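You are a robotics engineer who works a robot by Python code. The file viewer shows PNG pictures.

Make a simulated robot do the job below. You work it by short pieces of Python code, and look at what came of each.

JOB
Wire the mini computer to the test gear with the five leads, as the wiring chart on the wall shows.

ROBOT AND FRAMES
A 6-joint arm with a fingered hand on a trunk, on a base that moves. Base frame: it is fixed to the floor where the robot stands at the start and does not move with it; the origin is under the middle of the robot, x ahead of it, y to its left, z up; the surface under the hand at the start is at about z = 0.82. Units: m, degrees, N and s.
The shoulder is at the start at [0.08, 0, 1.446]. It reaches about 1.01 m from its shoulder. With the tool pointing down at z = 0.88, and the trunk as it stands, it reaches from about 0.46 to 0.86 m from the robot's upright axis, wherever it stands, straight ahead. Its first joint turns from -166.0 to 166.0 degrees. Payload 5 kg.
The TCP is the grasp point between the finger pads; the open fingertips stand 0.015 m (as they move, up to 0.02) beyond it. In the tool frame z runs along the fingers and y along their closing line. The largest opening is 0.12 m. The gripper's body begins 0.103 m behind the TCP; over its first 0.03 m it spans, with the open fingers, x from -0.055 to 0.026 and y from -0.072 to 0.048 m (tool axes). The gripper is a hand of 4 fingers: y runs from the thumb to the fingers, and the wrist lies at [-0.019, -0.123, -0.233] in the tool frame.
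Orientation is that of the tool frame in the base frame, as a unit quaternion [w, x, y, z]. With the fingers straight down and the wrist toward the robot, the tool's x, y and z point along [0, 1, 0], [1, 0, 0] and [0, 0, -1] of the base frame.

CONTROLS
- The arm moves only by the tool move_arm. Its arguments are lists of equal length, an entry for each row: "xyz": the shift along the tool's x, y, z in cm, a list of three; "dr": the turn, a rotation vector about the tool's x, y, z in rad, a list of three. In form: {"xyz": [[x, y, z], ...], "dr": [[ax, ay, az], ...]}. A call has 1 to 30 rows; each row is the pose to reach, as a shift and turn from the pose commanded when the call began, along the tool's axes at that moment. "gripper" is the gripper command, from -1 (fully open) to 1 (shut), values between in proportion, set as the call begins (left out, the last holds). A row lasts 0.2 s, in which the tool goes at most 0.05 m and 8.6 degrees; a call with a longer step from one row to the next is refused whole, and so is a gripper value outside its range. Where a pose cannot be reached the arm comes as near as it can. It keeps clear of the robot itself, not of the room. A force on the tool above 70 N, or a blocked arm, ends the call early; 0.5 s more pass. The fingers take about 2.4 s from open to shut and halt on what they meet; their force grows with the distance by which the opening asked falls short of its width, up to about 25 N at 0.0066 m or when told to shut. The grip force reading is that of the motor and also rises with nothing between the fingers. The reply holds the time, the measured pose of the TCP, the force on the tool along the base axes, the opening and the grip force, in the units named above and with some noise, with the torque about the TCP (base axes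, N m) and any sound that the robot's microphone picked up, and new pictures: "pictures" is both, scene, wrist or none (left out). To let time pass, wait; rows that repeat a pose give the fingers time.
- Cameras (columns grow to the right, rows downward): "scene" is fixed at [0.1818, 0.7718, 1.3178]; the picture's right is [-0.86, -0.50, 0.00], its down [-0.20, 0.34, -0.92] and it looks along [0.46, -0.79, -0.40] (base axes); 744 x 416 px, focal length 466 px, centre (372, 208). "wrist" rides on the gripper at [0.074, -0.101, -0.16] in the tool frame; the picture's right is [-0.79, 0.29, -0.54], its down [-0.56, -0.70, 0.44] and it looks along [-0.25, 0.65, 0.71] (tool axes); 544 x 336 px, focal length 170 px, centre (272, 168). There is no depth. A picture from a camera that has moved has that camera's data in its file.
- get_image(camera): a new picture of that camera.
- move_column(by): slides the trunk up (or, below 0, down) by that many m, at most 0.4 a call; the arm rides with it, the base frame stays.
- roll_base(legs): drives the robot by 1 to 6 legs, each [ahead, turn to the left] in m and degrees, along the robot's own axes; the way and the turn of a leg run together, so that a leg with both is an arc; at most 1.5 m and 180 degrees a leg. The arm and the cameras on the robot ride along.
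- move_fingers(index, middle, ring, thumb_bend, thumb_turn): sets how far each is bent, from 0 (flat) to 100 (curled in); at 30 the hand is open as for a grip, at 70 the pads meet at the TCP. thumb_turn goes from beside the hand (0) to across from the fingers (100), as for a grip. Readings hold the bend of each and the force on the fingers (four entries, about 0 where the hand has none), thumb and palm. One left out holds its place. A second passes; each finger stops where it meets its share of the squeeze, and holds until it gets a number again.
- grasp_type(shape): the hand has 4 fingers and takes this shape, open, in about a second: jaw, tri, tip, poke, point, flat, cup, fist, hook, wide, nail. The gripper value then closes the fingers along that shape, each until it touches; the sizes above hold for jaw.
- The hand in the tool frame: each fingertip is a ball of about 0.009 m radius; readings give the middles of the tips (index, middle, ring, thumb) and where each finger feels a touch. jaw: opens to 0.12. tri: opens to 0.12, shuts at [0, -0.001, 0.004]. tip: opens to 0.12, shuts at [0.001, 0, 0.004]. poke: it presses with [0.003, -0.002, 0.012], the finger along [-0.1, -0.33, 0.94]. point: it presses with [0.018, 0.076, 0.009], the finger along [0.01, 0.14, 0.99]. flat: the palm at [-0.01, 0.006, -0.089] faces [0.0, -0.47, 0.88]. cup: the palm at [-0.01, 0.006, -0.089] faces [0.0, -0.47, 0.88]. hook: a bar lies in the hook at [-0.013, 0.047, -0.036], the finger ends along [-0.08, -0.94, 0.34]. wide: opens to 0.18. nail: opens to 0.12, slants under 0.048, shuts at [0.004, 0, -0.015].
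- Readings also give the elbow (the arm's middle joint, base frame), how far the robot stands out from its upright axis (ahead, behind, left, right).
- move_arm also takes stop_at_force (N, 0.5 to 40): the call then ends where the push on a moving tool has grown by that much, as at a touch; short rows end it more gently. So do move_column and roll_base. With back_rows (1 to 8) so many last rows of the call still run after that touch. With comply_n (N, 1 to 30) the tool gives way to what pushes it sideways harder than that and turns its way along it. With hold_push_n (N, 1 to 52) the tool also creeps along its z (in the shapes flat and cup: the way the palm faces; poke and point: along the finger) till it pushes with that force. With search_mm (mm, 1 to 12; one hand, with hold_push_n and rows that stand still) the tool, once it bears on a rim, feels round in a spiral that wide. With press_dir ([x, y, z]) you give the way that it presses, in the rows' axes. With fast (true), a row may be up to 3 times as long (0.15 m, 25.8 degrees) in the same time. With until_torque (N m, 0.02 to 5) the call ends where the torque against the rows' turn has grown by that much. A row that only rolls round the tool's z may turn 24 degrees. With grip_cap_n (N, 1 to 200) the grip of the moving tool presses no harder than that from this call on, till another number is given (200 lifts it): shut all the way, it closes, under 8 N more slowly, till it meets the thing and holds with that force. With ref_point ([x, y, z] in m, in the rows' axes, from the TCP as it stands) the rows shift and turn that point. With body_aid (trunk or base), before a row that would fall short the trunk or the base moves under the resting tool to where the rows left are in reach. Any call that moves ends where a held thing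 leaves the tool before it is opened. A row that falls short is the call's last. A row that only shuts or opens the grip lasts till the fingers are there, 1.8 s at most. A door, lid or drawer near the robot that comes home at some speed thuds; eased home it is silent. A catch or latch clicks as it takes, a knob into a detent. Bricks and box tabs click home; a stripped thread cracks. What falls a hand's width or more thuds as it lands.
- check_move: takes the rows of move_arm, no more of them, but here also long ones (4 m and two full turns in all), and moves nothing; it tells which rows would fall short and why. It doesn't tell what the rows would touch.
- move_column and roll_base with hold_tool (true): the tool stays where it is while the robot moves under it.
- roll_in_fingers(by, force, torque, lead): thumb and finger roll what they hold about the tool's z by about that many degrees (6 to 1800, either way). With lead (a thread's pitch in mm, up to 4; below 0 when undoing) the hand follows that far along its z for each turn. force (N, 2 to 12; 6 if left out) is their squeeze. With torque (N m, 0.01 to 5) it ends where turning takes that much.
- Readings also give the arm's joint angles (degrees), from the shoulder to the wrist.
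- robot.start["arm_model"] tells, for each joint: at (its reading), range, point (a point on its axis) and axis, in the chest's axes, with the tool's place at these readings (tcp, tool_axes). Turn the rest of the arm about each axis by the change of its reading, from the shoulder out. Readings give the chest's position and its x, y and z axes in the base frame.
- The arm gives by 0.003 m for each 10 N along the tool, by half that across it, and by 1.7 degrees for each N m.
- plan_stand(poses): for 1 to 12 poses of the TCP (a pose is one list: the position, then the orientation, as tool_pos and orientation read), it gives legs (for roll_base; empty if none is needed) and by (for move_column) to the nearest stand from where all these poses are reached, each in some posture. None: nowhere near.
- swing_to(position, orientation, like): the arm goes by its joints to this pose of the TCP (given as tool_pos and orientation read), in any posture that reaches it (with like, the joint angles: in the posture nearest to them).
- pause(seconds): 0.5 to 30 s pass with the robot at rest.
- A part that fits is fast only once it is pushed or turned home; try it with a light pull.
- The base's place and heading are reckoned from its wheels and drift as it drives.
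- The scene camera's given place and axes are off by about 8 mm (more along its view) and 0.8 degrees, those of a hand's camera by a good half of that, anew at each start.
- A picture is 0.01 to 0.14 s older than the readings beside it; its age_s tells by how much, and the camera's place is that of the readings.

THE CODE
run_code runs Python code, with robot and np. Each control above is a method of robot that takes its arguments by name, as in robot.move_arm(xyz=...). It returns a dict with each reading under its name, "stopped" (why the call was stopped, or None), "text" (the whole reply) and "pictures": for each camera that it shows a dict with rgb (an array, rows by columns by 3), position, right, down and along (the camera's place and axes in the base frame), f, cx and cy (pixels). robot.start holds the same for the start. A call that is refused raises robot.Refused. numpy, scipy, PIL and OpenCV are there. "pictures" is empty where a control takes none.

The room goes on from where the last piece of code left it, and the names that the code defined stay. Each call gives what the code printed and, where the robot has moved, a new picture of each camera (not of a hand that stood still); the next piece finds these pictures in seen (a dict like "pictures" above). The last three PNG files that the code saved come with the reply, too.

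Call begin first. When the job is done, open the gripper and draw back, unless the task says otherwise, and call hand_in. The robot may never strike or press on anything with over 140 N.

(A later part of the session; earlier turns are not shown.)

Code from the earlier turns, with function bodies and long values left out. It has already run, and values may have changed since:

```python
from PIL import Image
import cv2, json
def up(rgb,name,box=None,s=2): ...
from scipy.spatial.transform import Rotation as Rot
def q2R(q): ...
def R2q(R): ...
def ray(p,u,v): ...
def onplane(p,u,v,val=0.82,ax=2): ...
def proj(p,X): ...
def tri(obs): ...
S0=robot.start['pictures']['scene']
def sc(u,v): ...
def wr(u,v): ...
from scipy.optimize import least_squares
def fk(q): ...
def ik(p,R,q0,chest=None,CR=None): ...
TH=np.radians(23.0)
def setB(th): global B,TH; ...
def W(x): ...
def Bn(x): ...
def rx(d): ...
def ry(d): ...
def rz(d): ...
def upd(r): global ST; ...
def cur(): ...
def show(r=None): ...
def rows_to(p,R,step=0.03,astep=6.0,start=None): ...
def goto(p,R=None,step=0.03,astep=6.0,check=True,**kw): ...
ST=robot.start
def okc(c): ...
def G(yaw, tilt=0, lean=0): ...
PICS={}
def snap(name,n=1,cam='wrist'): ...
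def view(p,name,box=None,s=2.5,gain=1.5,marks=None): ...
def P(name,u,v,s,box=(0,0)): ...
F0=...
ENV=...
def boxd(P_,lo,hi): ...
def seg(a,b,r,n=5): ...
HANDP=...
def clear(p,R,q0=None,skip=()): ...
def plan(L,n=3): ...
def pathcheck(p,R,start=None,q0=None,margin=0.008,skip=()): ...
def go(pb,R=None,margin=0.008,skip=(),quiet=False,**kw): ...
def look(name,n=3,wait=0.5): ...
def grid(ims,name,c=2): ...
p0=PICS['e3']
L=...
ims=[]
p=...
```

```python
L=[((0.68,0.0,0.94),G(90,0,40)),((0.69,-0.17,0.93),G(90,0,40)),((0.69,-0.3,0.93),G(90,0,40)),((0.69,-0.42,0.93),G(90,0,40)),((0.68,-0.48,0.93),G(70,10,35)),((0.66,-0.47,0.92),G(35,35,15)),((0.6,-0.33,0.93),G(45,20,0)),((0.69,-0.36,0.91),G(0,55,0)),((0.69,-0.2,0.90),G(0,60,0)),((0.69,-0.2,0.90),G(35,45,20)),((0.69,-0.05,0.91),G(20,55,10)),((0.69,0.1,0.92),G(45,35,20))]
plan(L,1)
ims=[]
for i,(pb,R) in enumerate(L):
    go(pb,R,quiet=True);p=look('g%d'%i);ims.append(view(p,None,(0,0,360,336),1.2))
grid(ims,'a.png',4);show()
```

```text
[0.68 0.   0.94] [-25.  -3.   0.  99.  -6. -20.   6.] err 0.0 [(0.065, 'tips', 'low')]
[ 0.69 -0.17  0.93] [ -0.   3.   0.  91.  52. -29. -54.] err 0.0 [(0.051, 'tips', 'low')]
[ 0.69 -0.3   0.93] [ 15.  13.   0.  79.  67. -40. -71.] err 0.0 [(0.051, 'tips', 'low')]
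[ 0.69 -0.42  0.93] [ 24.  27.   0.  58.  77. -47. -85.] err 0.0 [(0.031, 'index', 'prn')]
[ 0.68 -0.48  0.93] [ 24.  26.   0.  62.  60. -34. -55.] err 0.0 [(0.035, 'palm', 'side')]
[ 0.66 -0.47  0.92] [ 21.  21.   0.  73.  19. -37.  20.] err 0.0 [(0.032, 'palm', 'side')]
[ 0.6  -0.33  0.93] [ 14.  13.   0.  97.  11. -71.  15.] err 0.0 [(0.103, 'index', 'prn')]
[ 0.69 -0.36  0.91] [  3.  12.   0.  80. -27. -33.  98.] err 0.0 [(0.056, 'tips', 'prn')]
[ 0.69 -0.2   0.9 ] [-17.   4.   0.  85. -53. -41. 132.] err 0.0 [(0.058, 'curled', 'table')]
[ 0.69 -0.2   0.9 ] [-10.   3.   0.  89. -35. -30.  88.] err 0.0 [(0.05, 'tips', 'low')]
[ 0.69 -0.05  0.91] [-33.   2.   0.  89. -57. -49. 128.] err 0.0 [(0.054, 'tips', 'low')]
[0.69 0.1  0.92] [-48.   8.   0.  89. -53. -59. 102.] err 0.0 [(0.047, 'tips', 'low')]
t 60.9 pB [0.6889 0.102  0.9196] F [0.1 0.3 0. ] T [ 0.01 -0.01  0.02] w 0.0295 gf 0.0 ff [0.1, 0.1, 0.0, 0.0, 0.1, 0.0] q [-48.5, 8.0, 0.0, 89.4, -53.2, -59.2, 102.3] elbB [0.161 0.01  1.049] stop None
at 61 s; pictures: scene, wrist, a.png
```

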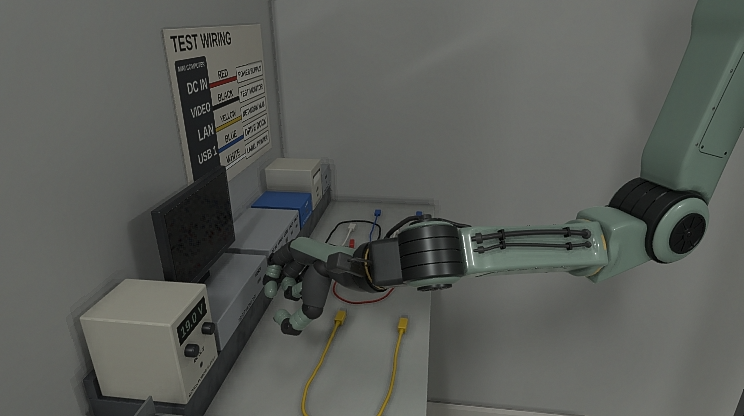

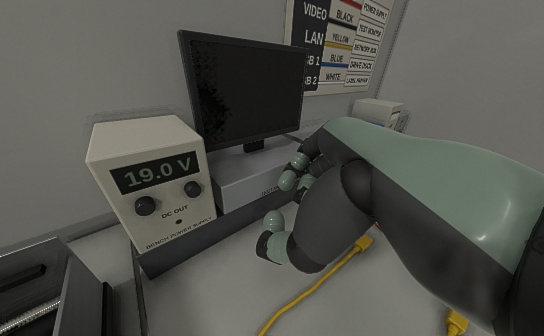

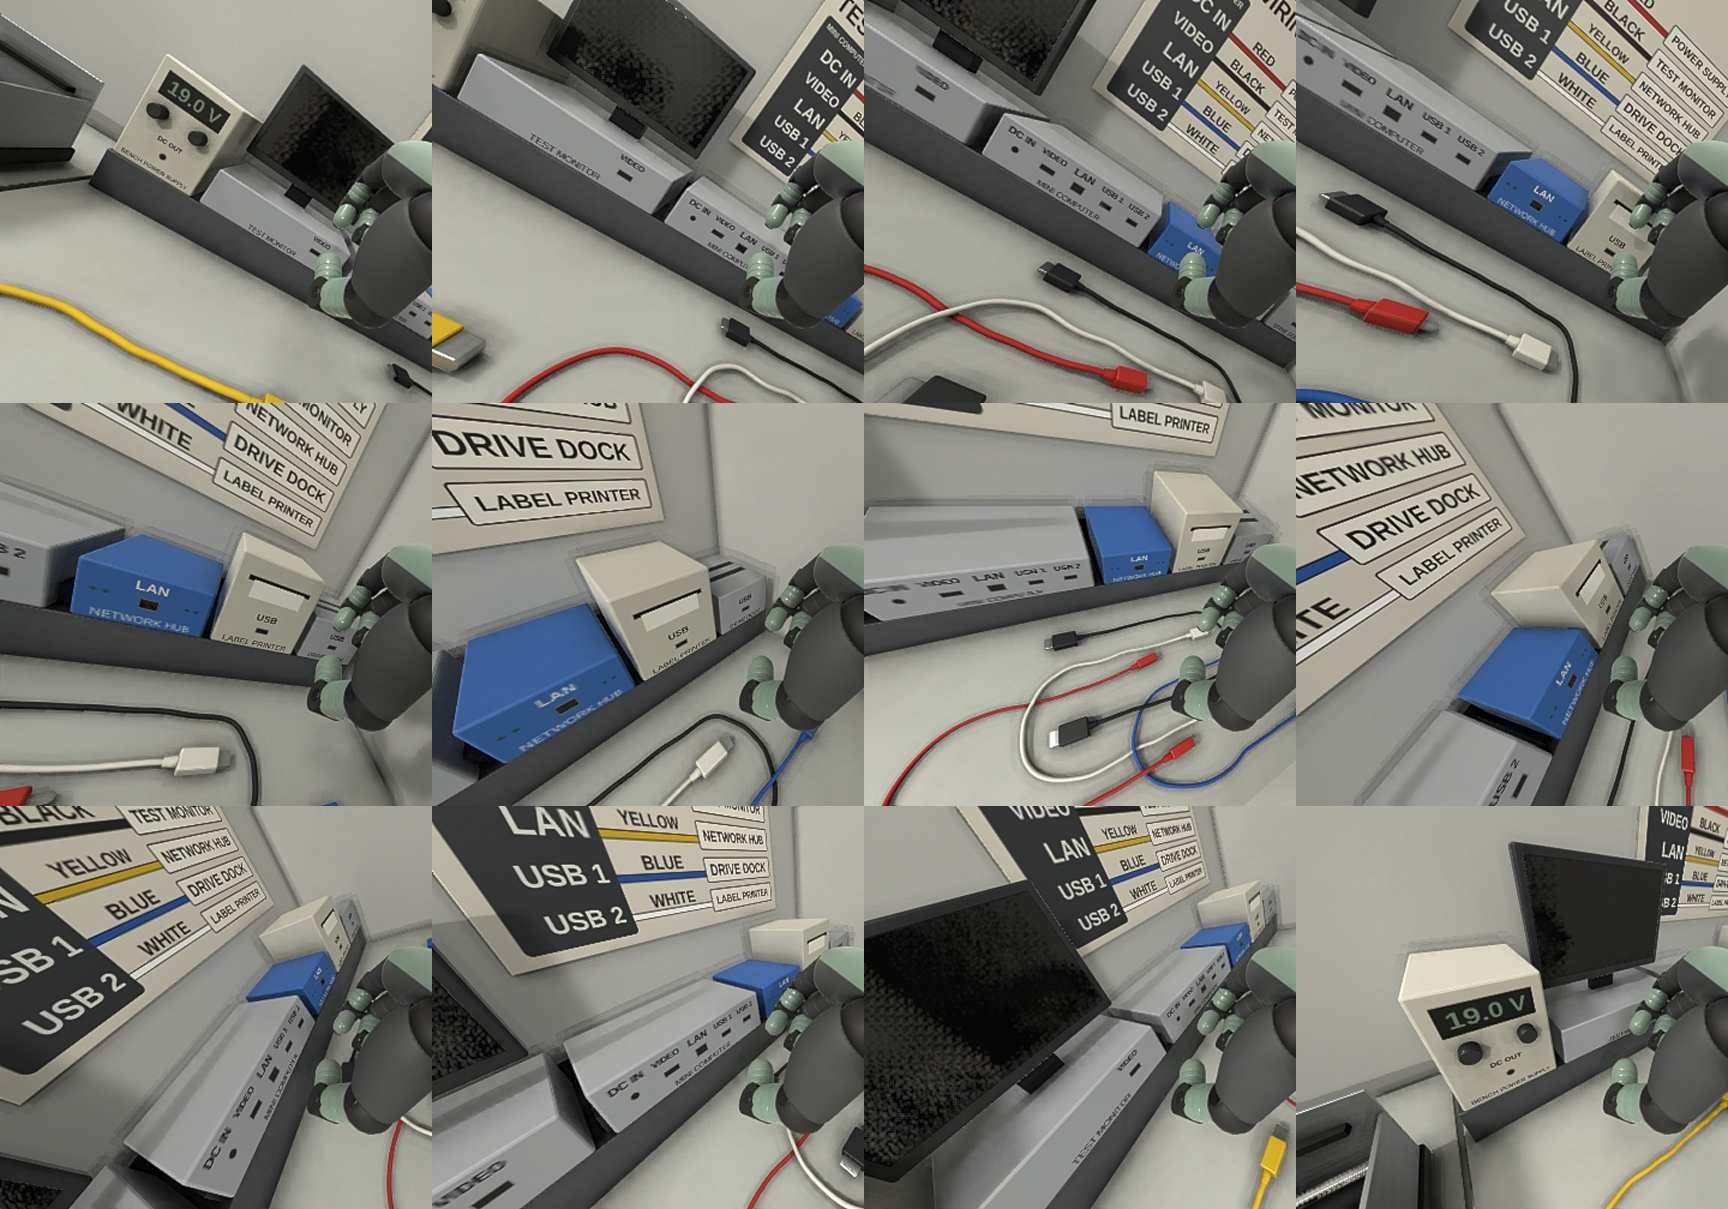

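```python
from scipy import ndimage as ndi
CAL={'dt':np.zeros(3),'dr':np.zeros(3),'f':1.0,'c':np.array([-.5,-.5])}
def cam(p,cal=None):
    cal=cal or CAL
    Rc=np.array([p['right'],p['down'],p['along']]).T
    U,_,Vt=np.linalg.svd(Rc);Rc=U@Vt
    if p['rgb'].shape[1]>600: cal=SCAL
    return np.array(p['position'])+Rc@cal['dt'],Rc@Rot.from_rotvec(cal['dr']).as_matrix(),p['f']*cal['f'],np.array([p['cx'],p['cy']])+cal['c']
SCAL={'dt':np.zeros(3),'dr':np.zeros(3),'f':1.0,'c':np.array([-.5,-.5])}
def proj(p,X,cal=None):
    o,Rc,f,c=cam(p,cal);d=(np.array(X)-o)@Rc
    return c+f*d[...,:2]/np.where(d[...,2:]>1e-4,d[...,2:],1e-4)
def ray(p,u,v):
    o,Rc,f,c=cam(p);d=Rc@np.array([(u-c[0])/f,(v-c[1])/f,1]);return o,d/np.linalg.norm(d)
def rect(p,C,ex,ey,w,h,res):
    xs=(np.arange(int(round(w/res)))+.5)*res-w/2;ys=(np.arange(int(round(h/res)))+.5)*res-h/2
    X=np.array(C)+xs[None,:,None]*np.array(ex)+ys[:,None,None]*np.array(ey)
    uv=proj(p,X).astype(np.float32)
    return cv2.remap(np.asarray(p['rgb'],np.float32),uv[...,0],uv[...,1],cv2.INTER_CUBIC,borderValue=0),uv,X
hm=np.zeros((336,544),np.uint8)
cv2.fillPoly(hm,[np.array([(330,112),(400,125),(544,160),(544,336),(450,336),(372,222),(325,275),(295,275),(252,258),(260,208),(285,205),(297,212),(293,195),(275,190),(280,165)])],1)
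HM=hm
PORT={k:tri(F0[k])[0] for k in['psu','mon','dc','vid','lan','u1','u2','hub','prn','dock']}
SZ={'psu':(6,6),'dc':(6,6),'mon':(15,6),'vid':(15,6),'lan':(13,9),'hub':(13,9),'u1':(13,5.5),'u2':(13,5.5),'prn':(13,5.5),'dock':(13,5.5)}
def findport(p,k,rng=4):
    res=0.00025
    im,uv,X=rect(p,PORT[k],-B[:,1],[0,0,-1],0.032,0.024,res)
    c=uv[30:-30,30:-30]
    if c[...,0].min()<2 or c[...,1].min()<2 or c[...,0].max()>541 or c[...,1].max()>333: return None
    if HM[c[...,1].astype(int),c[...,0].astype(int)].any(): return None
    o=cam(p)[0];d=o-PORT[k];dist=np.linalg.norm(d)
    if -d@B[:,0]/dist<0.2 or dist>0.42: return None
    g=im[...,2] if k=='hub' else im.mean(2)
    w,h=SZ[k];w=int(w*4);h=int(h*4)
    a=cv2.blur(g,(w,h));b=cv2.blur(g,(w+16,h+12));s=(b*(w+16)*(h+12)-a*w*h)/((w+16)*(h+12)-w*h)-a
    r=int(rng*4);cy,cx=48,64
    s=s[cy-r:cy+r+1,cx-r:cx+r+1];j,i=np.unravel_index(s.argmax(),s.shape);j+=cy-r;i+=cx-r
    for it in range(3):
        j0,j1,i0,i1=int(round(j))-h//2-7,int(round(j))+h//2+8,int(round(i))-w//2-10,int(round(i))+w//2+11
        pa=g[max(j0,0):j1,max(i0,0):i1];bg=np.percentile(pa,80);lo=np.percentile(pa,5)
        m=np.clip((bg-pa)/(bg-lo),0,1);m=np.clip((m-.25)/.5,0,1)
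        jj,ii=ndi.center_of_mass(m);j=jj+max(j0,0);i=ii+max(i0,0)
    u=[ndi.map_coordinates(uv[...,t],[[j],[i]],order=1)[0] for t in(0,1)]
    return np.array(u),im,(i,j)
names=[n for n in PICS if n[0] in'fg']+['e3b']
OBS=[];ims=[]
for n in names:
    for k in PORT:
        r=findport(PICS[n],k)
        if r:
            OBS.append((n,k,r[0]));im=np.clip(r[1]*1.6,0,255).astype(np.uint8).copy()
            cv2.drawMarker(im,(int(r[2][0]+.5),int(r[2][1]+.5)),(255,0,255),0,7,1);cv2.putText(im,n+' '+k,(2,92),0,.4,(255,255,0));ims.append(im)
grid(ims,'a.png',11);print(len(OBS))
def ba(OBS,freef=False):
    ks=list(PORT)
    def un(x):
        return {'dt':x[:3]/1000,'dr':x[3:6]/1000,'f':1+x[6]/1000,'c':x[7:9]},{k:x[9+3*i:12+3*i]/1000 for i,k in enumerate(ks)}
    def f(x):
        cal,Pp=un(x)
        return np.r_[np.concatenate([proj(PICS[n],Pp[k],cal)-u for n,k,u in OBS]),x[:6]*0.02,x[6]*(0.01 if freef else 10),(x[7:9]+.5)*(0.05 if freef else 10)]
    x0=np.r_[np.zeros(7),-.5,-.5,np.concatenate([PORT[k]*1000 for k in ks])]
    s=least_squares(f,x0,loss='soft_l1',f_scale=0.3)
    res=s.fun[:2*len(OBS)].reshape(-1,2)
    cov=np.linalg.inv(s.jac.T@s.jac)*np.mean(res**2)
    print('rms',np.sqrt((res**2).mean()),'x',s.x[:9],'sd',np.sqrt(np.diag(cov))[:12])
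    return un(s.x),res
(cal,Pp),res=ba(OBS,True)
(cal,Pp),res=ba(OBS)
for k in Pp: print(k,Bn(Pp[k]))
print([(n,k,r.round(1)) for (n,k,u),r in zip(OBS,res) if np.abs(r).max()>.6])
```

```text
76
rms 0.4404092874241557 x [ -1.0372  -1.2879  11.6849  -0.8615 -17.408    0.9574 -25.4129  -1.8717  -0.2537] sd [0.7213 0.7707 1.8116 4.3434 3.5757 1.3355 6.719  0.7243 0.8361 0.8212 0.6853 0.9482]
rms 0.6132654619577744 x [ -0.6031  -1.1478   5.442    1.3798 -11.3115   0.9633  -0.001   -0.4998  -0.5017] sd [0.7797 1.0566 0.6364 2.8872 2.6109 1.9816 0.0614 0.0611 0.0613 1.2616 1.0582 1.4687]
psu [0.7584 0.1906 0.8947]
mon [ 0.7519 -0.019   0.8964]
dc [ 0.751  -0.104   0.8956]
vid [ 0.7501 -0.1389  0.8957]
lan [ 0.7495 -0.1739  0.8956]
u1 [ 0.7489 -0.209   0.8955]
u2 [ 0.7488 -0.2438  0.8954]
hub [ 0.748  -0.3289  0.8953]
prn [ 0.7467 -0.4326  0.8951]
dock [ 0.7464 -0.5332  0.894 ]
[('f0', 'psu', array([-1.7,  0.2])), ('f1', 'psu', array([ 0.7, -0. ])), ('f4', 'psu', array([0.3, 0.6])), ('f4', 'u1', array([-0.1, -0.7])), ('g2', 'mon', array([-0.4, -0.9])), ('g4', 'hub', array([-0.9,  0.2])), ('g6', 'prn', array([-0.3, -0.6])), ('g8', 'dc', array([-1.2,  0.1])), ('g8', 'vid', array([-0.9,  0.1])), ('g8', 'lan', array([-0.7, -0. ])), ('g8', 'u2', array([-0.7, -0.1])), ('g8', 'hub', array([-0.8, -0.2])), ('g8', 'prn', array([-0.7, -0.1])), ('g9', 'mon', array([ 4.3, -4.2])), ('g9', 'u1', array([ 0.6, -0.3])), ('g10', 'u1', array([0.6, 0.1]))]
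at 61 s; pictures: a.png
```

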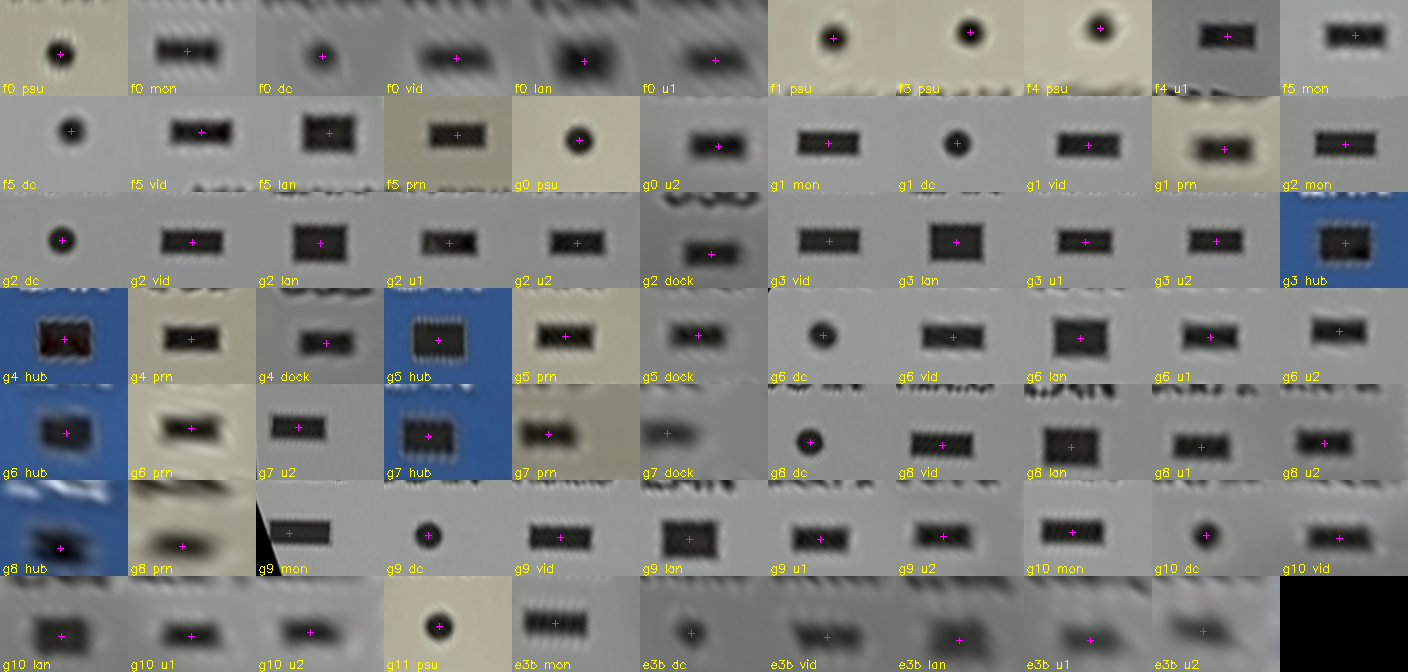

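```python
OBS=[o for o in OBS if (o[0],o[1])!=('g9','mon')]
def proj(p,X,cal=None):
    o,Rc,f,c=cam(p,cal);d=(np.array(X)-o)@Rc
    x=d[...,:2]/np.where(d[...,2:]>1e-4,d[...,2:],1e-4)
    k1=(cal or (SCAL if p['rgb'].shape[1]>600 else CAL)).get('k1',0)
    return c+f*x*(1+k1*np.minimum((x**2).sum(-1,keepdims=True),5))
def ba2(OBS,freef=False,freek=False,sp=0.3,sr=1.0,sig=0.12,pts=None):
    pts=pts or PORT
    ks=list(pts);ns=sorted({o[0] for o in OBS});nk=10+3*len(ks)
    idx={n:[i for i,o in enumerate(OBS) if o[0]==n] for n in ns}
    U=np.array([o[2] for o in OBS]);KI=np.array([ks.index(o[1]) for o in OBS])
    def un(x):
        return {'dt':x[:3]/1000,'dr':x[3:6]/1000,'f':1+x[6]/1000,'c':x[7:9],'k1':x[9]/1000},x[10:nk].reshape(-1,3)/1000
    def f(x):
        cal,Pp=un(x);v=x[nk:].reshape(-1,6);r=np.zeros_like(U)
        for j,n in enumerate(ns):
            c=dict(cal);c['dt']=cal['dt']+v[j,:3]/1000;c['dr']=cal['dr']+v[j,3:]/1000
            r[idx[n]]=proj(PICS[n],Pp[KI[idx[n]]],c)-U[idx[n]]
        return np.r_[r.ravel()/sig,x[:3]/5,x[3:6]/9,x[6]/(50 if freef else .01),(x[7:9]+.5)/(5 if freef else .01),x[9]/(100 if freek else .01),(v/[sp,sp,sp,sr,sr,sr]).ravel()]
    x0=np.r_[np.zeros(7),-.5,-.5,0,np.concatenate([pts[k]*1000 for k in ks]),np.zeros(6*len(ns))]
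    s=least_squares(f,x0,loss='soft_l1',f_scale=2)
    res=s.fun[:2*len(OBS)].reshape(-1,2)*sig
    cov=np.linalg.inv(s.jac.T@s.jac)
    print('cost',round(s.cost,1),'rms',np.sqrt((res**2).mean()).round(3),'x',s.x[:10].round(2),'\n sd',np.sqrt(np.diag(cov))[:13].round(2),'view sd',s.x[nk:].reshape(-1,6).std(0).round(2))
    cal,Pp=un(s.x)
    return cal,dict(zip(ks,Pp)),res
for ff,fk_ in[(0,0),(1,0),(0,1),(1,1)]:
    cal,Pp,res=ba2(OBS,ff,fk_)
    print(np.array([Bn(Pp[k]) for k in Pp]).T)
```

```text
cost 960.6 rms 0.73 x [-0.62 -1.1   1.43  1.35 -0.93 -0.68  0.   -0.44 -0.35 -0.  ] 
 sd [0.08 0.16 0.13 0.22 0.09 0.26 0.01 0.05 0.06 0.01 0.52 0.64 0.48] view sd [0.43 1.17 0.31 0.63 0.32 0.15]
[[ 0.7548  0.7495  0.7482  0.7478  0.7467  0.7458  0.7443  0.7435  0.7398  0.7346]
 [ 0.1894 -0.0207 -0.1049 -0.1402 -0.1752 -0.2104 -0.2453 -0.3294 -0.4326 -0.5278]
 [ 0.8964  0.8968  0.8965  0.8964  0.8967  0.8969  0.8974  0.8976  0.8985  0.9015]]
cost 847.6 rms 0.662 x [ 0.01 -0.81  1.23  0.07 -1.37 -1.17  0.44  0.02  0.23 -0.  ] 
 sd [0.14 0.14 0.15 0.13 0.19 0.33 0.3  0.06 0.09 0.01 0.46 0.63 0.53] view sd [0.43 1.2  0.34 0.64 0.33 0.12]
[[ 0.7547  0.7494  0.7482  0.7477  0.7468  0.7458  0.7443  0.7435  0.7399  0.7347]
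 [ 0.1896 -0.0206 -0.105  -0.1401 -0.1752 -0.2104 -0.2452 -0.3296 -0.4323 -0.5278]
 [ 0.8964  0.8968  0.8966  0.8967  0.8967  0.8969  0.8975  0.8978  0.8986  0.9015]]
cost 719.4 rms 0.588 x [-0.67 -1.69  1.22  1.48 -1.07 -1.18 -0.   -0.51 -0.5  -0.44] 
 sd [0.09 0.11 0.18 0.17 0.19 0.33 0.01 0.01 0.01 0.35 0.7  0.7  0.57] view sd [0.53 1.23 0.41 0.64 0.34 0.12]
[[ 0.7549  0.7496  0.7483  0.7478  0.7468  0.7458  0.7445  0.7435  0.7399  0.7348]
 [ 0.1895 -0.0204 -0.1049 -0.1401 -0.1752 -0.2103 -0.2452 -0.3296 -0.4326 -0.5277]
 [ 0.8966  0.8969  0.8966  0.8966  0.8968  0.897   0.8975  0.8978  0.8987  0.9015]]
cost 569.9 rms 0.545 x [ 0.07 -0.44  1.82  0.56 -1.78 -0.19  0.3   0.01  0.45 -0.58] 
 sd [0.08 0.12 0.16 0.13 0.2  0.19 0.14 0.09 0.08 0.34 0.45 0.61 0.46] view sd [0.59 0.95 0.43 0.56 0.45 0.15]
[[ 0.7551  0.7499  0.7483  0.7476  0.7468  0.7458  0.7448  0.7436  0.7403  0.7351]
 [ 0.1894 -0.0204 -0.1051 -0.1402 -0.1751 -0.2102 -0.245  -0.3299 -0.4323 -0.5275]
 [ 0.8968  0.8968  0.8967  0.8967  0.8969  0.8972  0.8976  0.8978  0.8987  0.9016]]
at 61 s; pictures: none, as the robot has not moved
```

```python
class Sol: pass
def gn(f,x0,it=12,c=3.0,eps=1e-3):
    x=np.array(x0,float)
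    for k in range(it):
        r=f(x);J=np.array([(f(x+eps*e)-r)/eps for e in np.eye(len(x))]).T
        w=1/np.sqrt(np.sqrt(1+(r/c)**2)) if k>1 else np.ones_like(r)
        dx=np.linalg.lstsq(J*w[:,None],-r*w,rcond=None)[0];x+=dx
        if k>3 and np.abs(dx).max()<1e-3: break
    s=Sol();s.x=x;s.fun=f(x);s.jac=J*w[:,None];s.cost=float((c*c*(np.sqrt(1+(s.fun/c)**2)-1)).sum());return s
import inspect
_ls=least_squares
def ba3(*a,**k):
    global least_squares
    least_squares=lambda f,x0,**kw: gn(f,x0)
    try: return ba2(*a,**k)
    finally: least_squares=_ls
for ff,fk_ in[(0,0),(1,0),(0,1),(1,1)]:
    cal,Pp,res=ba3(OBS,ff,fk_)
    print(np.array([Bn(Pp[k]) for k in Pp]).T)
```

```text
cost 50.4 rms 0.05 x [-0.78 -1.3   4.97  1.18 -9.3  -0.04  0.   -0.5  -0.5  -0.  ] 
 sd [0.34 0.34 0.43 0.83 0.99 0.71 0.01 0.01 0.01 0.01 0.44 0.39 0.53] view sd [0.28 0.23 0.41 0.59 0.81 0.51]
[[ 0.7568  0.7523  0.7509  0.7504  0.7498  0.7492  0.7486  0.7472  0.7455  0.7445]
 [ 0.1902 -0.0195 -0.1043 -0.1393 -0.1742 -0.2092 -0.2442 -0.3291 -0.4322 -0.5319]
 [ 0.8955  0.8958  0.8957  0.8957  0.8956  0.8956  0.8956  0.8956  0.8957  0.8952]]
cost 46.8 rms 0.05 x [ -1.01  -1.07   6.89  -3.4  -13.43   0.14  -6.1   -1.34   0.51   0.  ] 
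 sd [0.41 0.39 0.94 1.76 1.82 0.75 3.12 0.34 0.35 0.01 0.44 0.4  0.53] view sd [0.29 0.23 0.3  0.59 0.78 0.45]
[[ 0.7568  0.7523  0.7509  0.7503  0.7498  0.7491  0.7485  0.7471  0.7453  0.7443]
 [ 0.1904 -0.0195 -0.1043 -0.1393 -0.1742 -0.2092 -0.2442 -0.329  -0.4321 -0.5317]
 [ 0.8957  0.896   0.8959  0.8959  0.8958  0.8958  0.8958  0.8959  0.896   0.8955]]
cost 50.4 rms 0.05 x [-0.81 -1.29  4.99  1.24 -9.15 -0.04  0.   -0.5  -0.5  -0.19] 
 sd [0.36 0.34 0.44 0.85 1.1  0.71 0.01 0.01 0.01 0.62 0.44 0.39 0.53] view sd [0.28 0.23 0.4  0.6  0.81 0.51]
[[ 0.7568  0.7523  0.7509  0.7504  0.7498  0.7492  0.7486  0.7472  0.7454  0.7445]
 [ 0.1902 -0.0195 -0.1043 -0.1393 -0.1742 -0.2092 -0.2442 -0.3291 -0.4322 -0.5319]
 [ 0.8956  0.8959  0.8957  0.8957  0.8956  0.8956  0.8956  0.8957  0.8957  0.8952]]
cost 46.8 rms 0.05 x [ -1.01  -1.08   6.88  -3.48 -13.56   0.13  -6.09  -1.36   0.52   0.13] 
 sd [0.41 0.39 0.95 1.8  1.95 0.75 3.12 0.35 0.35 0.67 0.44 0.41 0.53] view sd [0.29 0.23 0.3  0.58 0.78 0.45]
[[ 0.7568  0.7523  0.7509  0.7503  0.7498  0.7491  0.7485  0.7471  0.7453  0.7443]
 [ 0.1904 -0.0195 -0.1043 -0.1393 -0.1742 -0.2092 -0.2442 -0.329  -0.4321 -0.5317]
 [ 0.8957  0.896   0.8959  0.8959  0.8958  0.8958  0.8958  0.8959  0.896   0.8955]]
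at 61 s; pictures: none, as the robot has not moved
```

```python
cal,Pp,res=ba3(OBS,0,0,0.35,0.8,0.08)
cal['k1']=0;cal['f']=1.0;cal['c']=np.array([-.5,-.5]);CAL=cal
A_=np.array([Pp[k] for k in Pp]);sl=np.polyfit(A_[:,1],A_[:,0],1);setB(-np.arctan(sl[0]));print(np.degrees(TH))
PB={k:Bn(Pp[k]) for k in Pp}
for k in PB: print(k,PB[k])
AF=np.mean([PB[k][0] for k in PB]);ZP=np.mean([PB[k][2] for k in PB]);print(AF,ZP)
PB={k:np.array([AF,PB[k][1],ZP]) for k in PB};PORT={k:W(PB[k]) for k in PB}
L=[((0.62,-0.05,0.99),G(70,10,-5)),((0.62,-0.25,0.97),G(70,10,-10)),((0.62,-0.38,0.95),G(70,10,-10)),((0.62,-0.46,0.92),G(70,10,-10))]
plan(L)
ims=[]
for i,(pb,R) in enumerate(L):
    go(pb,R,quiet=True);p=look('h%d'%i);ims.append(view(p,None,(0,0,360,336),2))
grid(ims,'a.png',2);show()
```

```text
cost 57.3 rms 0.035 x [-0.94 -1.36  4.9   1.1  -8.59 -0.3   0.   -0.5  -0.5  -0.  ] 
 sd [0.31 0.31 0.42 0.67 0.84 0.64 0.01 0.01 0.01 0.01 0.41 0.37 0.5 ] view sd [0.38 0.32 0.51 0.41 0.55 0.47]
21.99138539032632
psu [0.7532 0.2035 0.8956]
mon [ 0.7527 -0.0063  0.8957]
dc [ 0.7527 -0.0911  0.8957]
vid [ 0.7527 -0.1261  0.8957]
lan [ 0.7527 -0.161   0.8957]
u1 [ 0.7527 -0.196   0.8957]
u2 [ 0.7527 -0.231   0.8957]
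hub [ 0.7528 -0.3159  0.8958]
prn [ 0.7527 -0.4189  0.8959]
dock [ 0.7533 -0.5183  0.8956]
0.7528159774984744 0.8957207276313662
[ 0.62 -0.05  0.99] [-16.  13.   0. 112.   1. -92.  17.] err 0.0 [(0.115, 'index', 'low'), (0.116, 'index', 'monitor'), (0.125, 'tips', 'low')]
[ 0.62 -0.25  0.97] [  7.  23.   0.  95.  13. -92.  -3.] err 0.0 [(0.095, 'index', 'low'), (0.112, 'tips', 'low'), (0.113, 'curled', 'low')]
[ 0.62 -0.38  0.95] [ 18.  33.   0.  75.  18. -85. -16.] err 0.0 [(0.058, 'index', 'prn'), (0.08, 'curled', 'prn'), (0.081, 'index', 'low')]
[ 0.62 -0.46  0.92] [ 24.  42.   0.  54.  20. -75. -25.] err 0.0 [(0.027, 'palm', 'side'), (0.03, 'arm', 'side'), (0.036, 'wrist', 'side')]
t 69.4 pB [ 0.6186 -0.463   0.9194] F [ 0.3 -0.  -0.4] T [ 0.02 -0.02 -0.02] w 0.0295 gf 0.0 ff [0.0, 0.1, 0.0, 0.0, 0.1, 0.1] q [24.1, 42.3, 0.0, 52.9, 20.6, -75.0, -25.6] elbB [ 0.285 -0.248  1.17 ] stop None
at 69 s; pictures: scene, wrist, a.png
```

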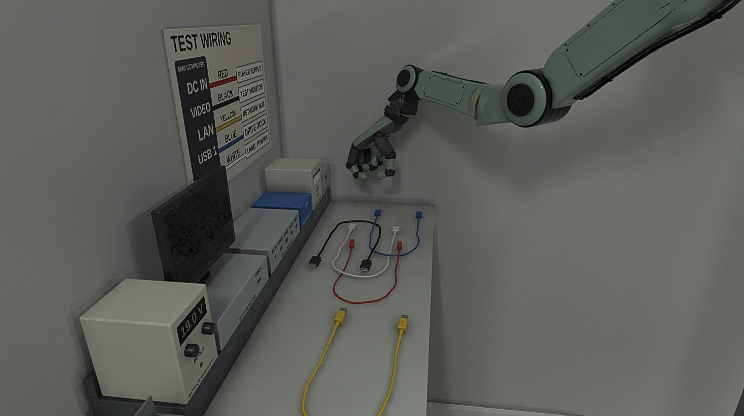

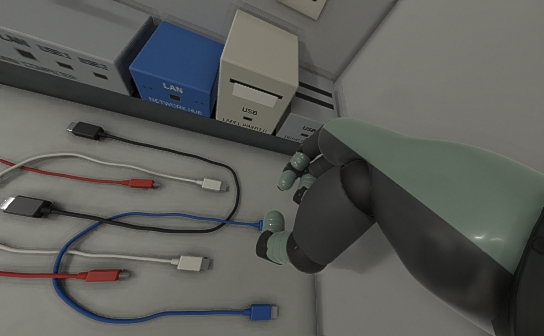

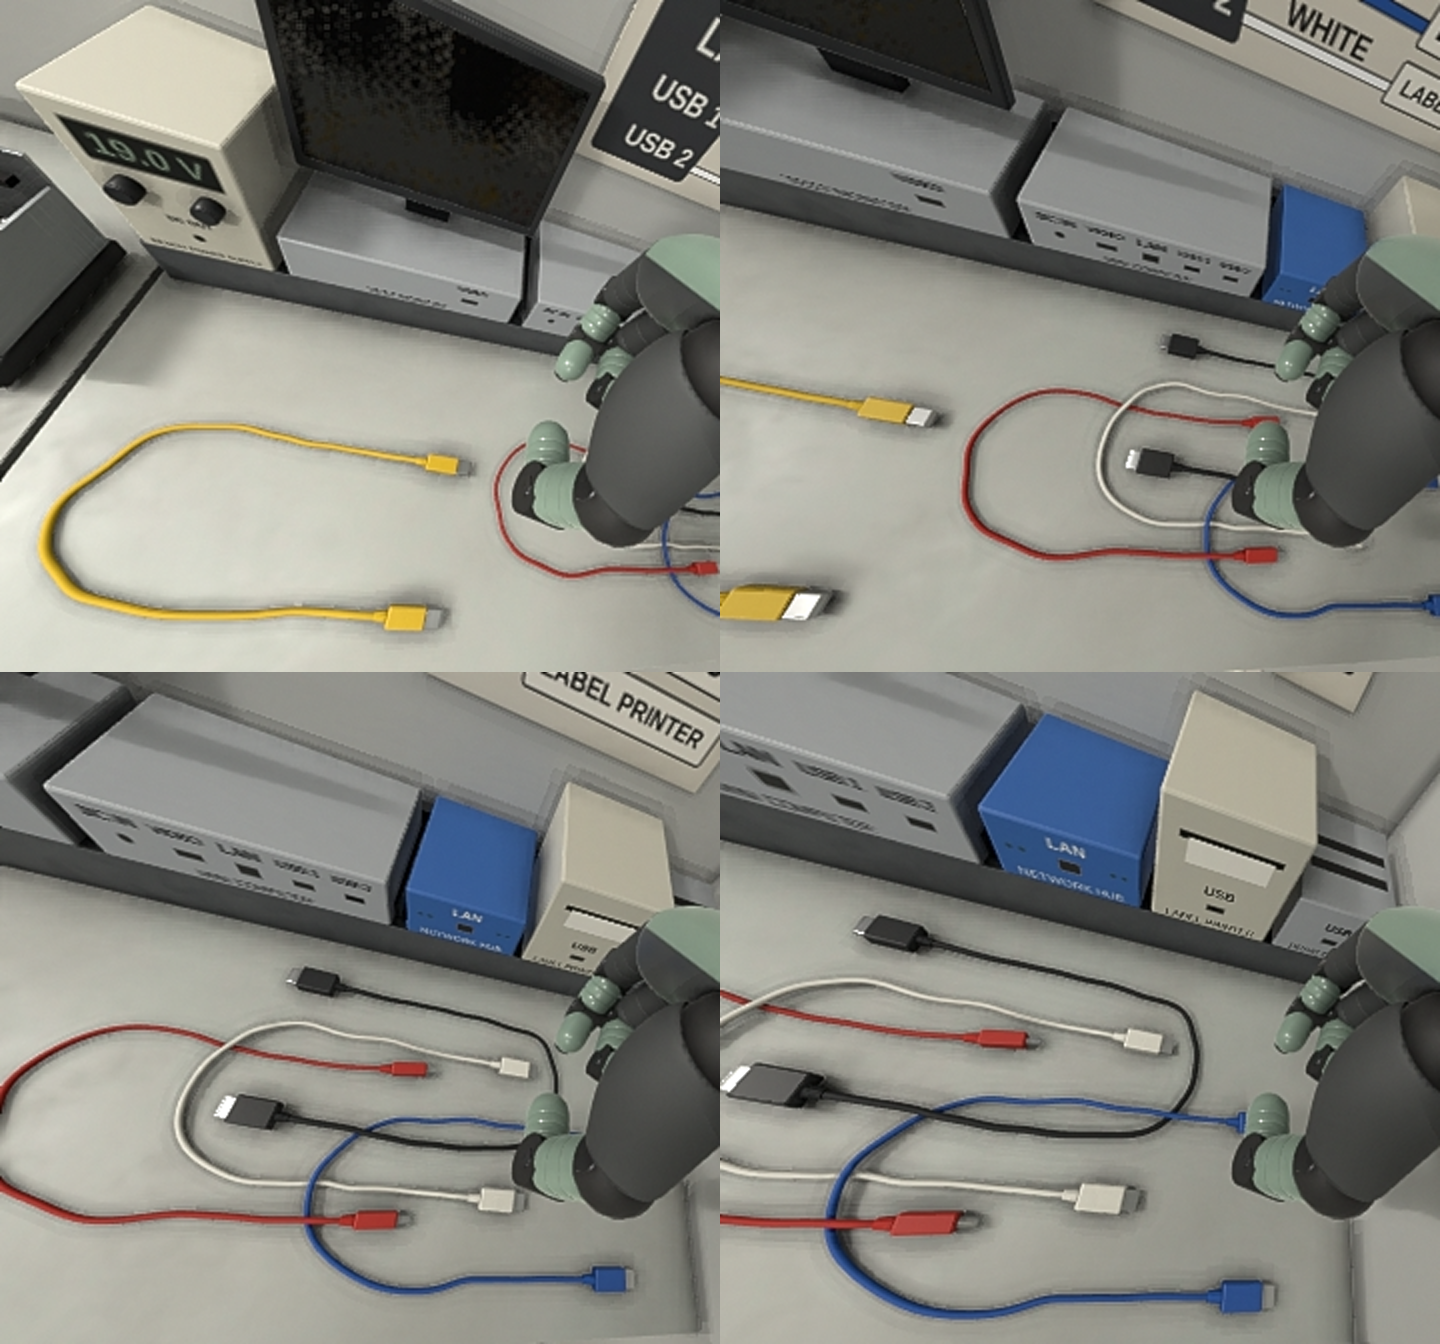

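```python
def ortho(p,z=0.824,a=(0.43,0.77),b=(0.25,-0.59),res=0.0006,gain=1.5,gridl=0.05):
    C=W(((a[0]+a[1])/2,(b[0]+b[1])/2,z))
    im,uv,X=rect(p,C,-B[:,1],-B[:,0],b[0]-b[1],a[1]-a[0],res)
    im=np.clip(im*gain,0,255).astype(np.uint8).copy()
    if gridl:
        for x in np.arange(np.ceil(a[0]/gridl)*gridl,a[1],gridl):
            y=int((a[1]-x)/res);cv2.line(im,(0,y),(8,y),(255,0,255),1);cv2.putText(im,'%.2f'%x,(9,y+4),0,.35,(255,0,255))
            for yb in np.arange(np.ceil(b[1]/gridl)*gridl,b[0],gridl): cv2.circle(im,(int((b[0]-yb)/res),y),1,(255,0,255),-1)
        for yb in np.arange(np.ceil(b[1]/gridl)*gridl,b[0],gridl):
            x=int((b[0]-yb)/res);cv2.putText(im,'%.2f'%yb,(x-14,12),0,.35,(255,0,255))
    return im
grid([ortho(PICS['h0']),ortho(PICS['h2'])],'a.png',1)
for nm,o in {'table fr corner':[P('h2',699,1330-672,2),(S0,60+1125/3,615/3)],
 'wall corner':[P('h3',1388-720,832-672,2)],
 }.items():
    if len(o)>1: print(nm,Bn(tri(o)[0]))
print(Bn(onplane(*P('h2',699,1330-672,2))),Bn(onplane(*P('h3',1350-720,1230-672,2))),Bn(onplane(*P('h3',1362-720,1340-672,2))))
im=rect(PICS['g4'],W((AF,-0.45,0.89)),-B[:,1],[0,0,-1],0.3,0.18,0.0003)[0]
im2=rect(PICS['g5'],W((AF,-0.45,0.89)),-B[:,1],[0,0,-1],0.3,0.18,0.0003)[0]
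grid([np.clip(i*1.5,0,255).astype(np.uint8) for i in(im,im2)],'b.png',1)
```

```text
table fr corner [ 0.4537 -0.5933  0.7967]
[ 0.4628 -0.5736  0.82  ] [ 0.5386 -0.5752  0.82  ] [ 0.4721 -0.5811  0.82  ]
at 69 s; pictures: a.png, b.png
```

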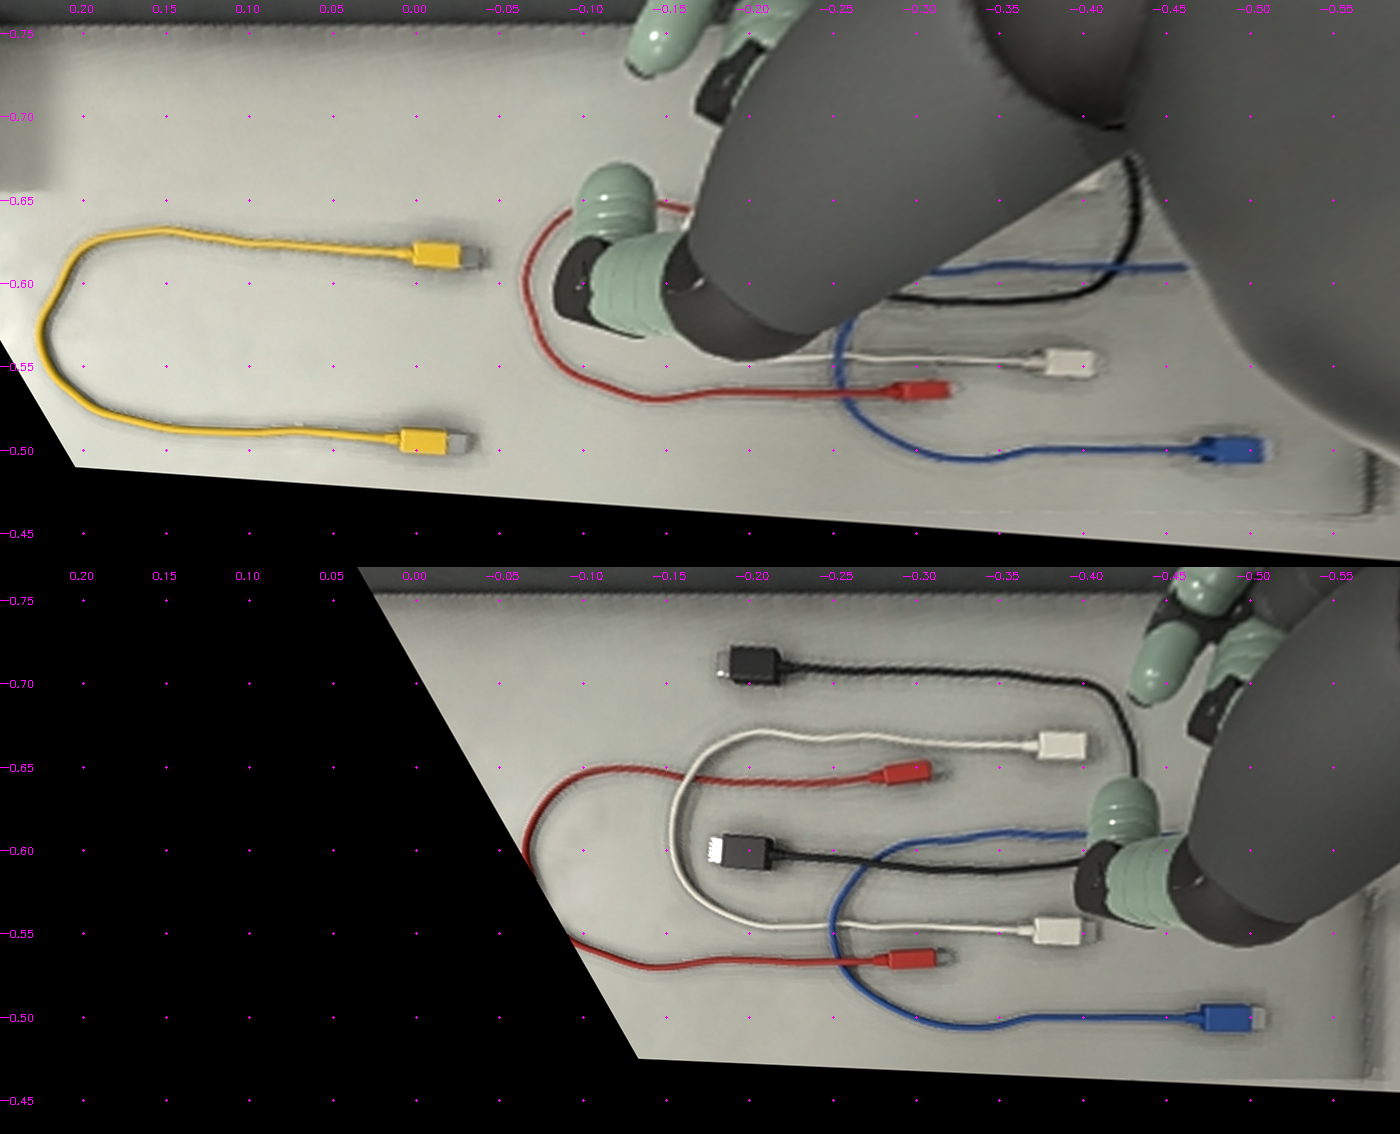

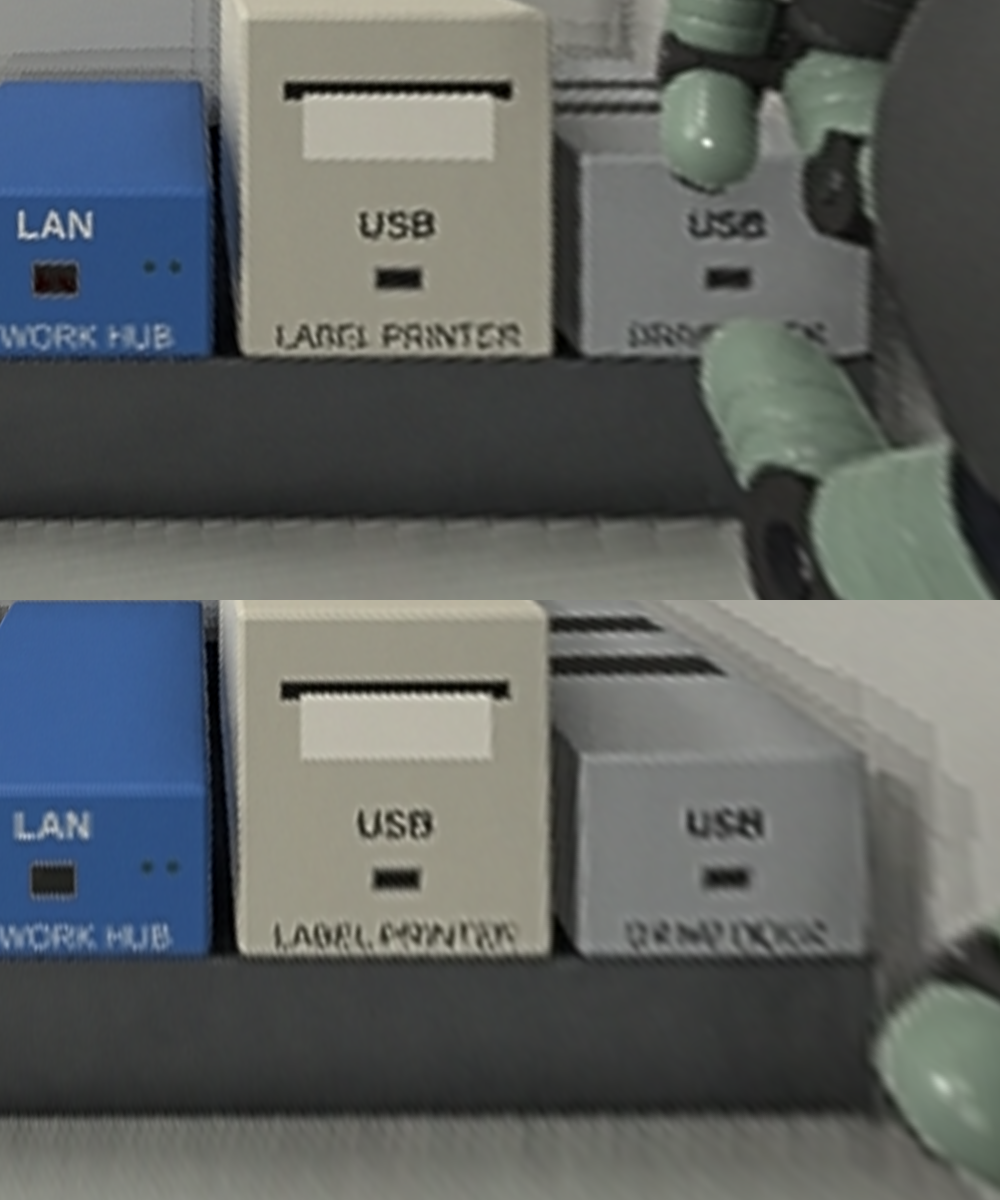

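```python
ZT=0.8245
ENV={'table':((0.46,-0.6,0.5),(0.9,0.9,ZT)),'rail':((0.751,-0.6,0.8),(0.9,0.255,0.873)),
'psu':((0.7525,0.158,0.8),(0.9,0.25,0.992)),'knobL':((0.737,0.217,0.926),(0.76,0.237,0.946)),'knobR':((0.737,0.172,0.926),(0.76,0.192,0.946)),
'low':((0.7525,-0.58,0.8),(0.9,0.16,0.922)),'dock':((0.7525,-0.58,0.8),(0.9,-0.47,0.935)),'monitor':((0.803,-0.056,0.9),(0.83,0.147,1.09)),'prn':((0.7525,-0.466,0.8),(0.9,-0.372,0.977)),
'wall':((0.882,-2,0),(2,2,3)),'side':((-1,-2,0),(2,-0.567,3)),'box':((0.62,0.27,0.8),(0.9,0.7,0.95)),'ink':((0.46,0.27,0.8),(0.62,0.7,0.88))}
go((0.6,-0.3,1.02),G(90,10,0),quiet=True)
go((0.55,0.1,1.1),G(95,20,0),quiet=True)
go((0.49,0.33,1.15),G(98,23,0))
upd(robot.pause(seconds=.5))
def toolview(p,ax,w=0.2,h=0.26,res=0.0004,c=(0,0,-0.08),gain=1.8):
    pos,R=np.array(p['st']['tool_pos']),q2R(p['st']['orientation'])
    ex=R[:,1] if ax=='x' else R[:,0]
    im=rect(p,pos+R@np.array(c),ex,R[:,2],w,h,res)[0];im=np.clip(im*gain,0,255).astype(np.uint8).copy()
    k=1 if ax=='x' else 0
    for u in np.arange(-.1,.101,.02):
        for v in np.arange(-.2,.051,.02):
            cv2.circle(im,(int((u-c[k]+w/2)/res),int((v-c[2]+h/2)/res)),2 if abs(u)<1e-6 or abs(v)<1e-6 else 1,(255,0,255),-1)
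    return im
ims=[]
for g in(0.5,0.73):
    upd(robot.move_arm(xyz=[[0,0,0]],dr=[[0,0,0]],gripper=g));upd(robot.pause(seconds=.5));print(ST['gripper_width'],ST['fingertips'],ST['bend'])
    p=snap('hand%.2f'%g,4,'scene');ims.append(toolview(p,'x'))
upd(robot.grasp_type(shape='tip'))
upd(robot.move_arm(xyz=[[0,0,0]],dr=[[0,0,0]],gripper=0.73));upd(robot.pause(seconds=1));print(ST['gripper_width'],ST['fingertips'],ST['bend'])
p=snap('handtip',4,'scene');ims.append(toolview(p,'x'))
grid(ims,'a.png',3)
```

```text
t 76.9 pB [0.49   0.3325 1.1525] F [ 0.3 -0.4  0.4] T [0.06 0.03 0.  ] w 0.0295 gf 0.0 ff [0.0, 0.1, 0.0, 0.0, 0.0, 0.0] q [-59.5, 22.0, 0.0, 128.4, -1.4, -107.8, 36.0] elbB [0.224 0.086 1.085] stop None
0.0295 [[0.0028, 0.0238, -0.0144], [-0.0122, -0.0036, -0.0558], [-0.033, -0.0078, -0.0651], [0.0036, -0.025, -0.0153]] [71.0, 93.0, 95.0, 48.0, 100.0]
0.0156 [[0.0049, 0.0176, -0.0143], [-0.0122, -0.0036, -0.0558], [-0.0332, -0.0074, -0.0665], [0.0025, -0.0181, -0.0158]] [73.0, 93.0, 95.0, 48.0, 100.0]
0.0174 [[0.0019, 0.0154, 0.0041], [-0.0122, -0.0036, -0.0558], [-0.0332, -0.0074, -0.0665], [-0.0006, -0.0185, 0.0042]] [65.0, 93.0, 95.0, 65.0, 100.0]
at 84 s; pictures: scene, wrist, a.png
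```

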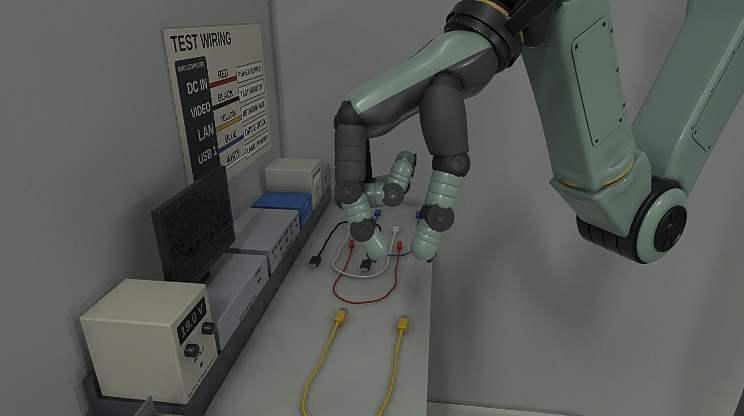

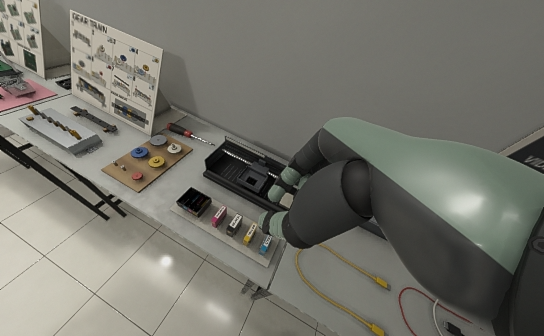

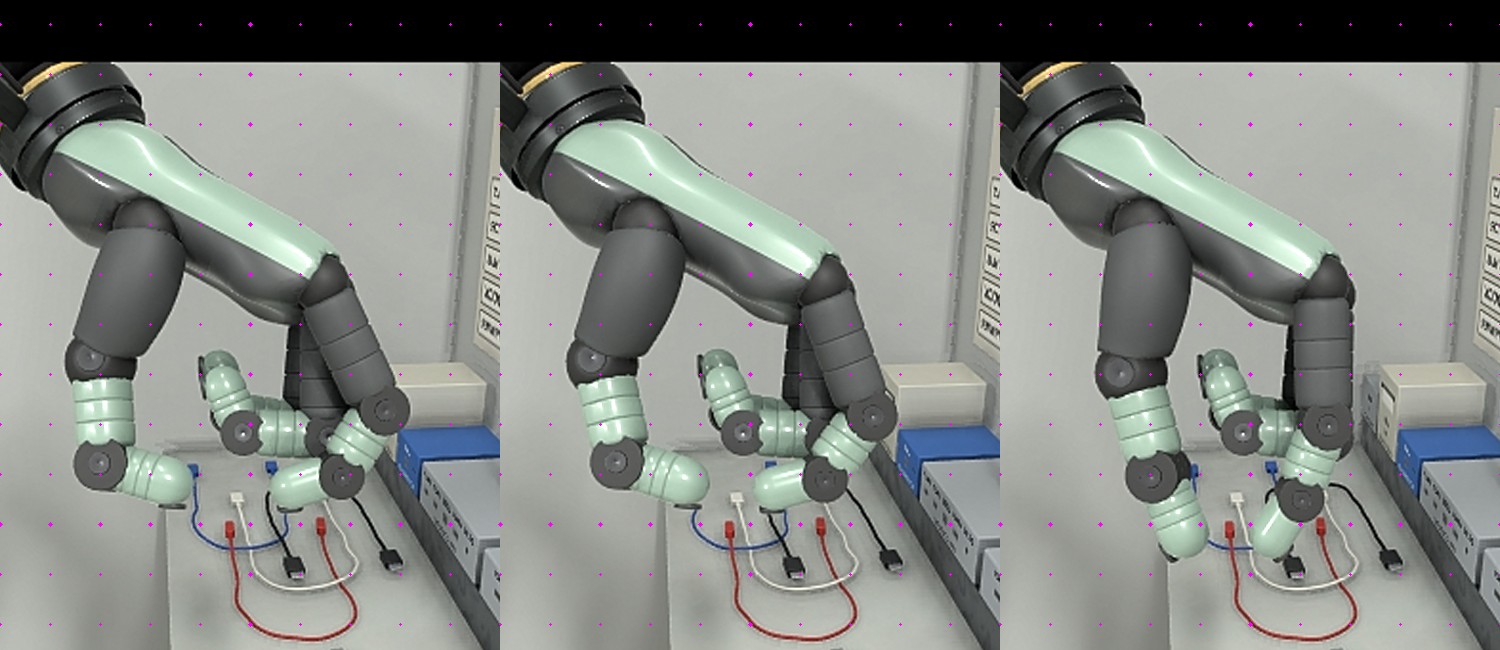

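```python
PL0={'R1':(0.647,-0.296,-84),'R2':(0.535,-0.298,-90),'W1':(0.663,-0.388,-90),'W2':(0.552,-0.385,-90),'K1':(0.711,-0.204,89),'K2':(0.599,-0.199,88),'B1':(0.61,-0.49,-90),'B2':(0.499,-0.487,-90),'Y1':(0.617,-0.013,-92),'Y2':(0.505,-0.005,-92)}
def crop(p,X,half=0.035,out=360,gain=1.6,wire=None):
    c=proj(p,X);hp=max(np.abs(proj(p,X+half*np.array(e))-c).max() for e in np.r_[np.eye(3),-np.eye(3)])
    s=out/(2*hp);M=np.array([[s,0,out/2-c[0]*s],[0,s,out/2-c[1]*s]])
    im=cv2.warpAffine(np.asarray(p['rgb'],np.float32),M,(out,out),flags=cv2.INTER_CUBIC)
    im=np.clip(im*gain,0,255).astype(np.uint8).copy()
    for a,b in wire or []:
        u=proj(p,a)*s+M[:,2];v=proj(p,b)*s+M[:,2]
        cv2.line(im,tuple((u*16).astype(int)),tuple((v*16).astype(int)),(255,0,255),1,cv2.LINE_AA,4)
    return im,M
def bestviews(X,names,n=3,m=12):
    o=[]
    for nm in names:
        p=PICS[nm];u=proj(p,X);oo,Rc,_,_=cam(p);z=(X-oo)@Rc[:,2]
        if z>0.02 and m<u[0]<544-m and m<u[1]<336-m and not HM[max(int(u[1])-8,0):int(u[1])+8,max(int(u[0])-8,0):int(u[0])+8].any(): o.append((z,nm))
    return [x[1] for x in sorted(o)[:n]]
NAMES0=[n for n in PICS if n[0] in'fg' or n in('h0','h1','h2','h3')]
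ims=[]
for k in['R2','W1','K2','Y1']:
    X=W((*PL0[k][:2],ZT+.005))
    for nm in bestviews(X,NAMES0,4):
        im,_=crop(PICS[nm],X,0.03,340);cv2.putText(im,k+' '+nm,(4,14),0,.5,(255,0,255));ims.append(im)
grid(ims,'a.png',4)
```

```text
at 84 s; pictures: a.png
```

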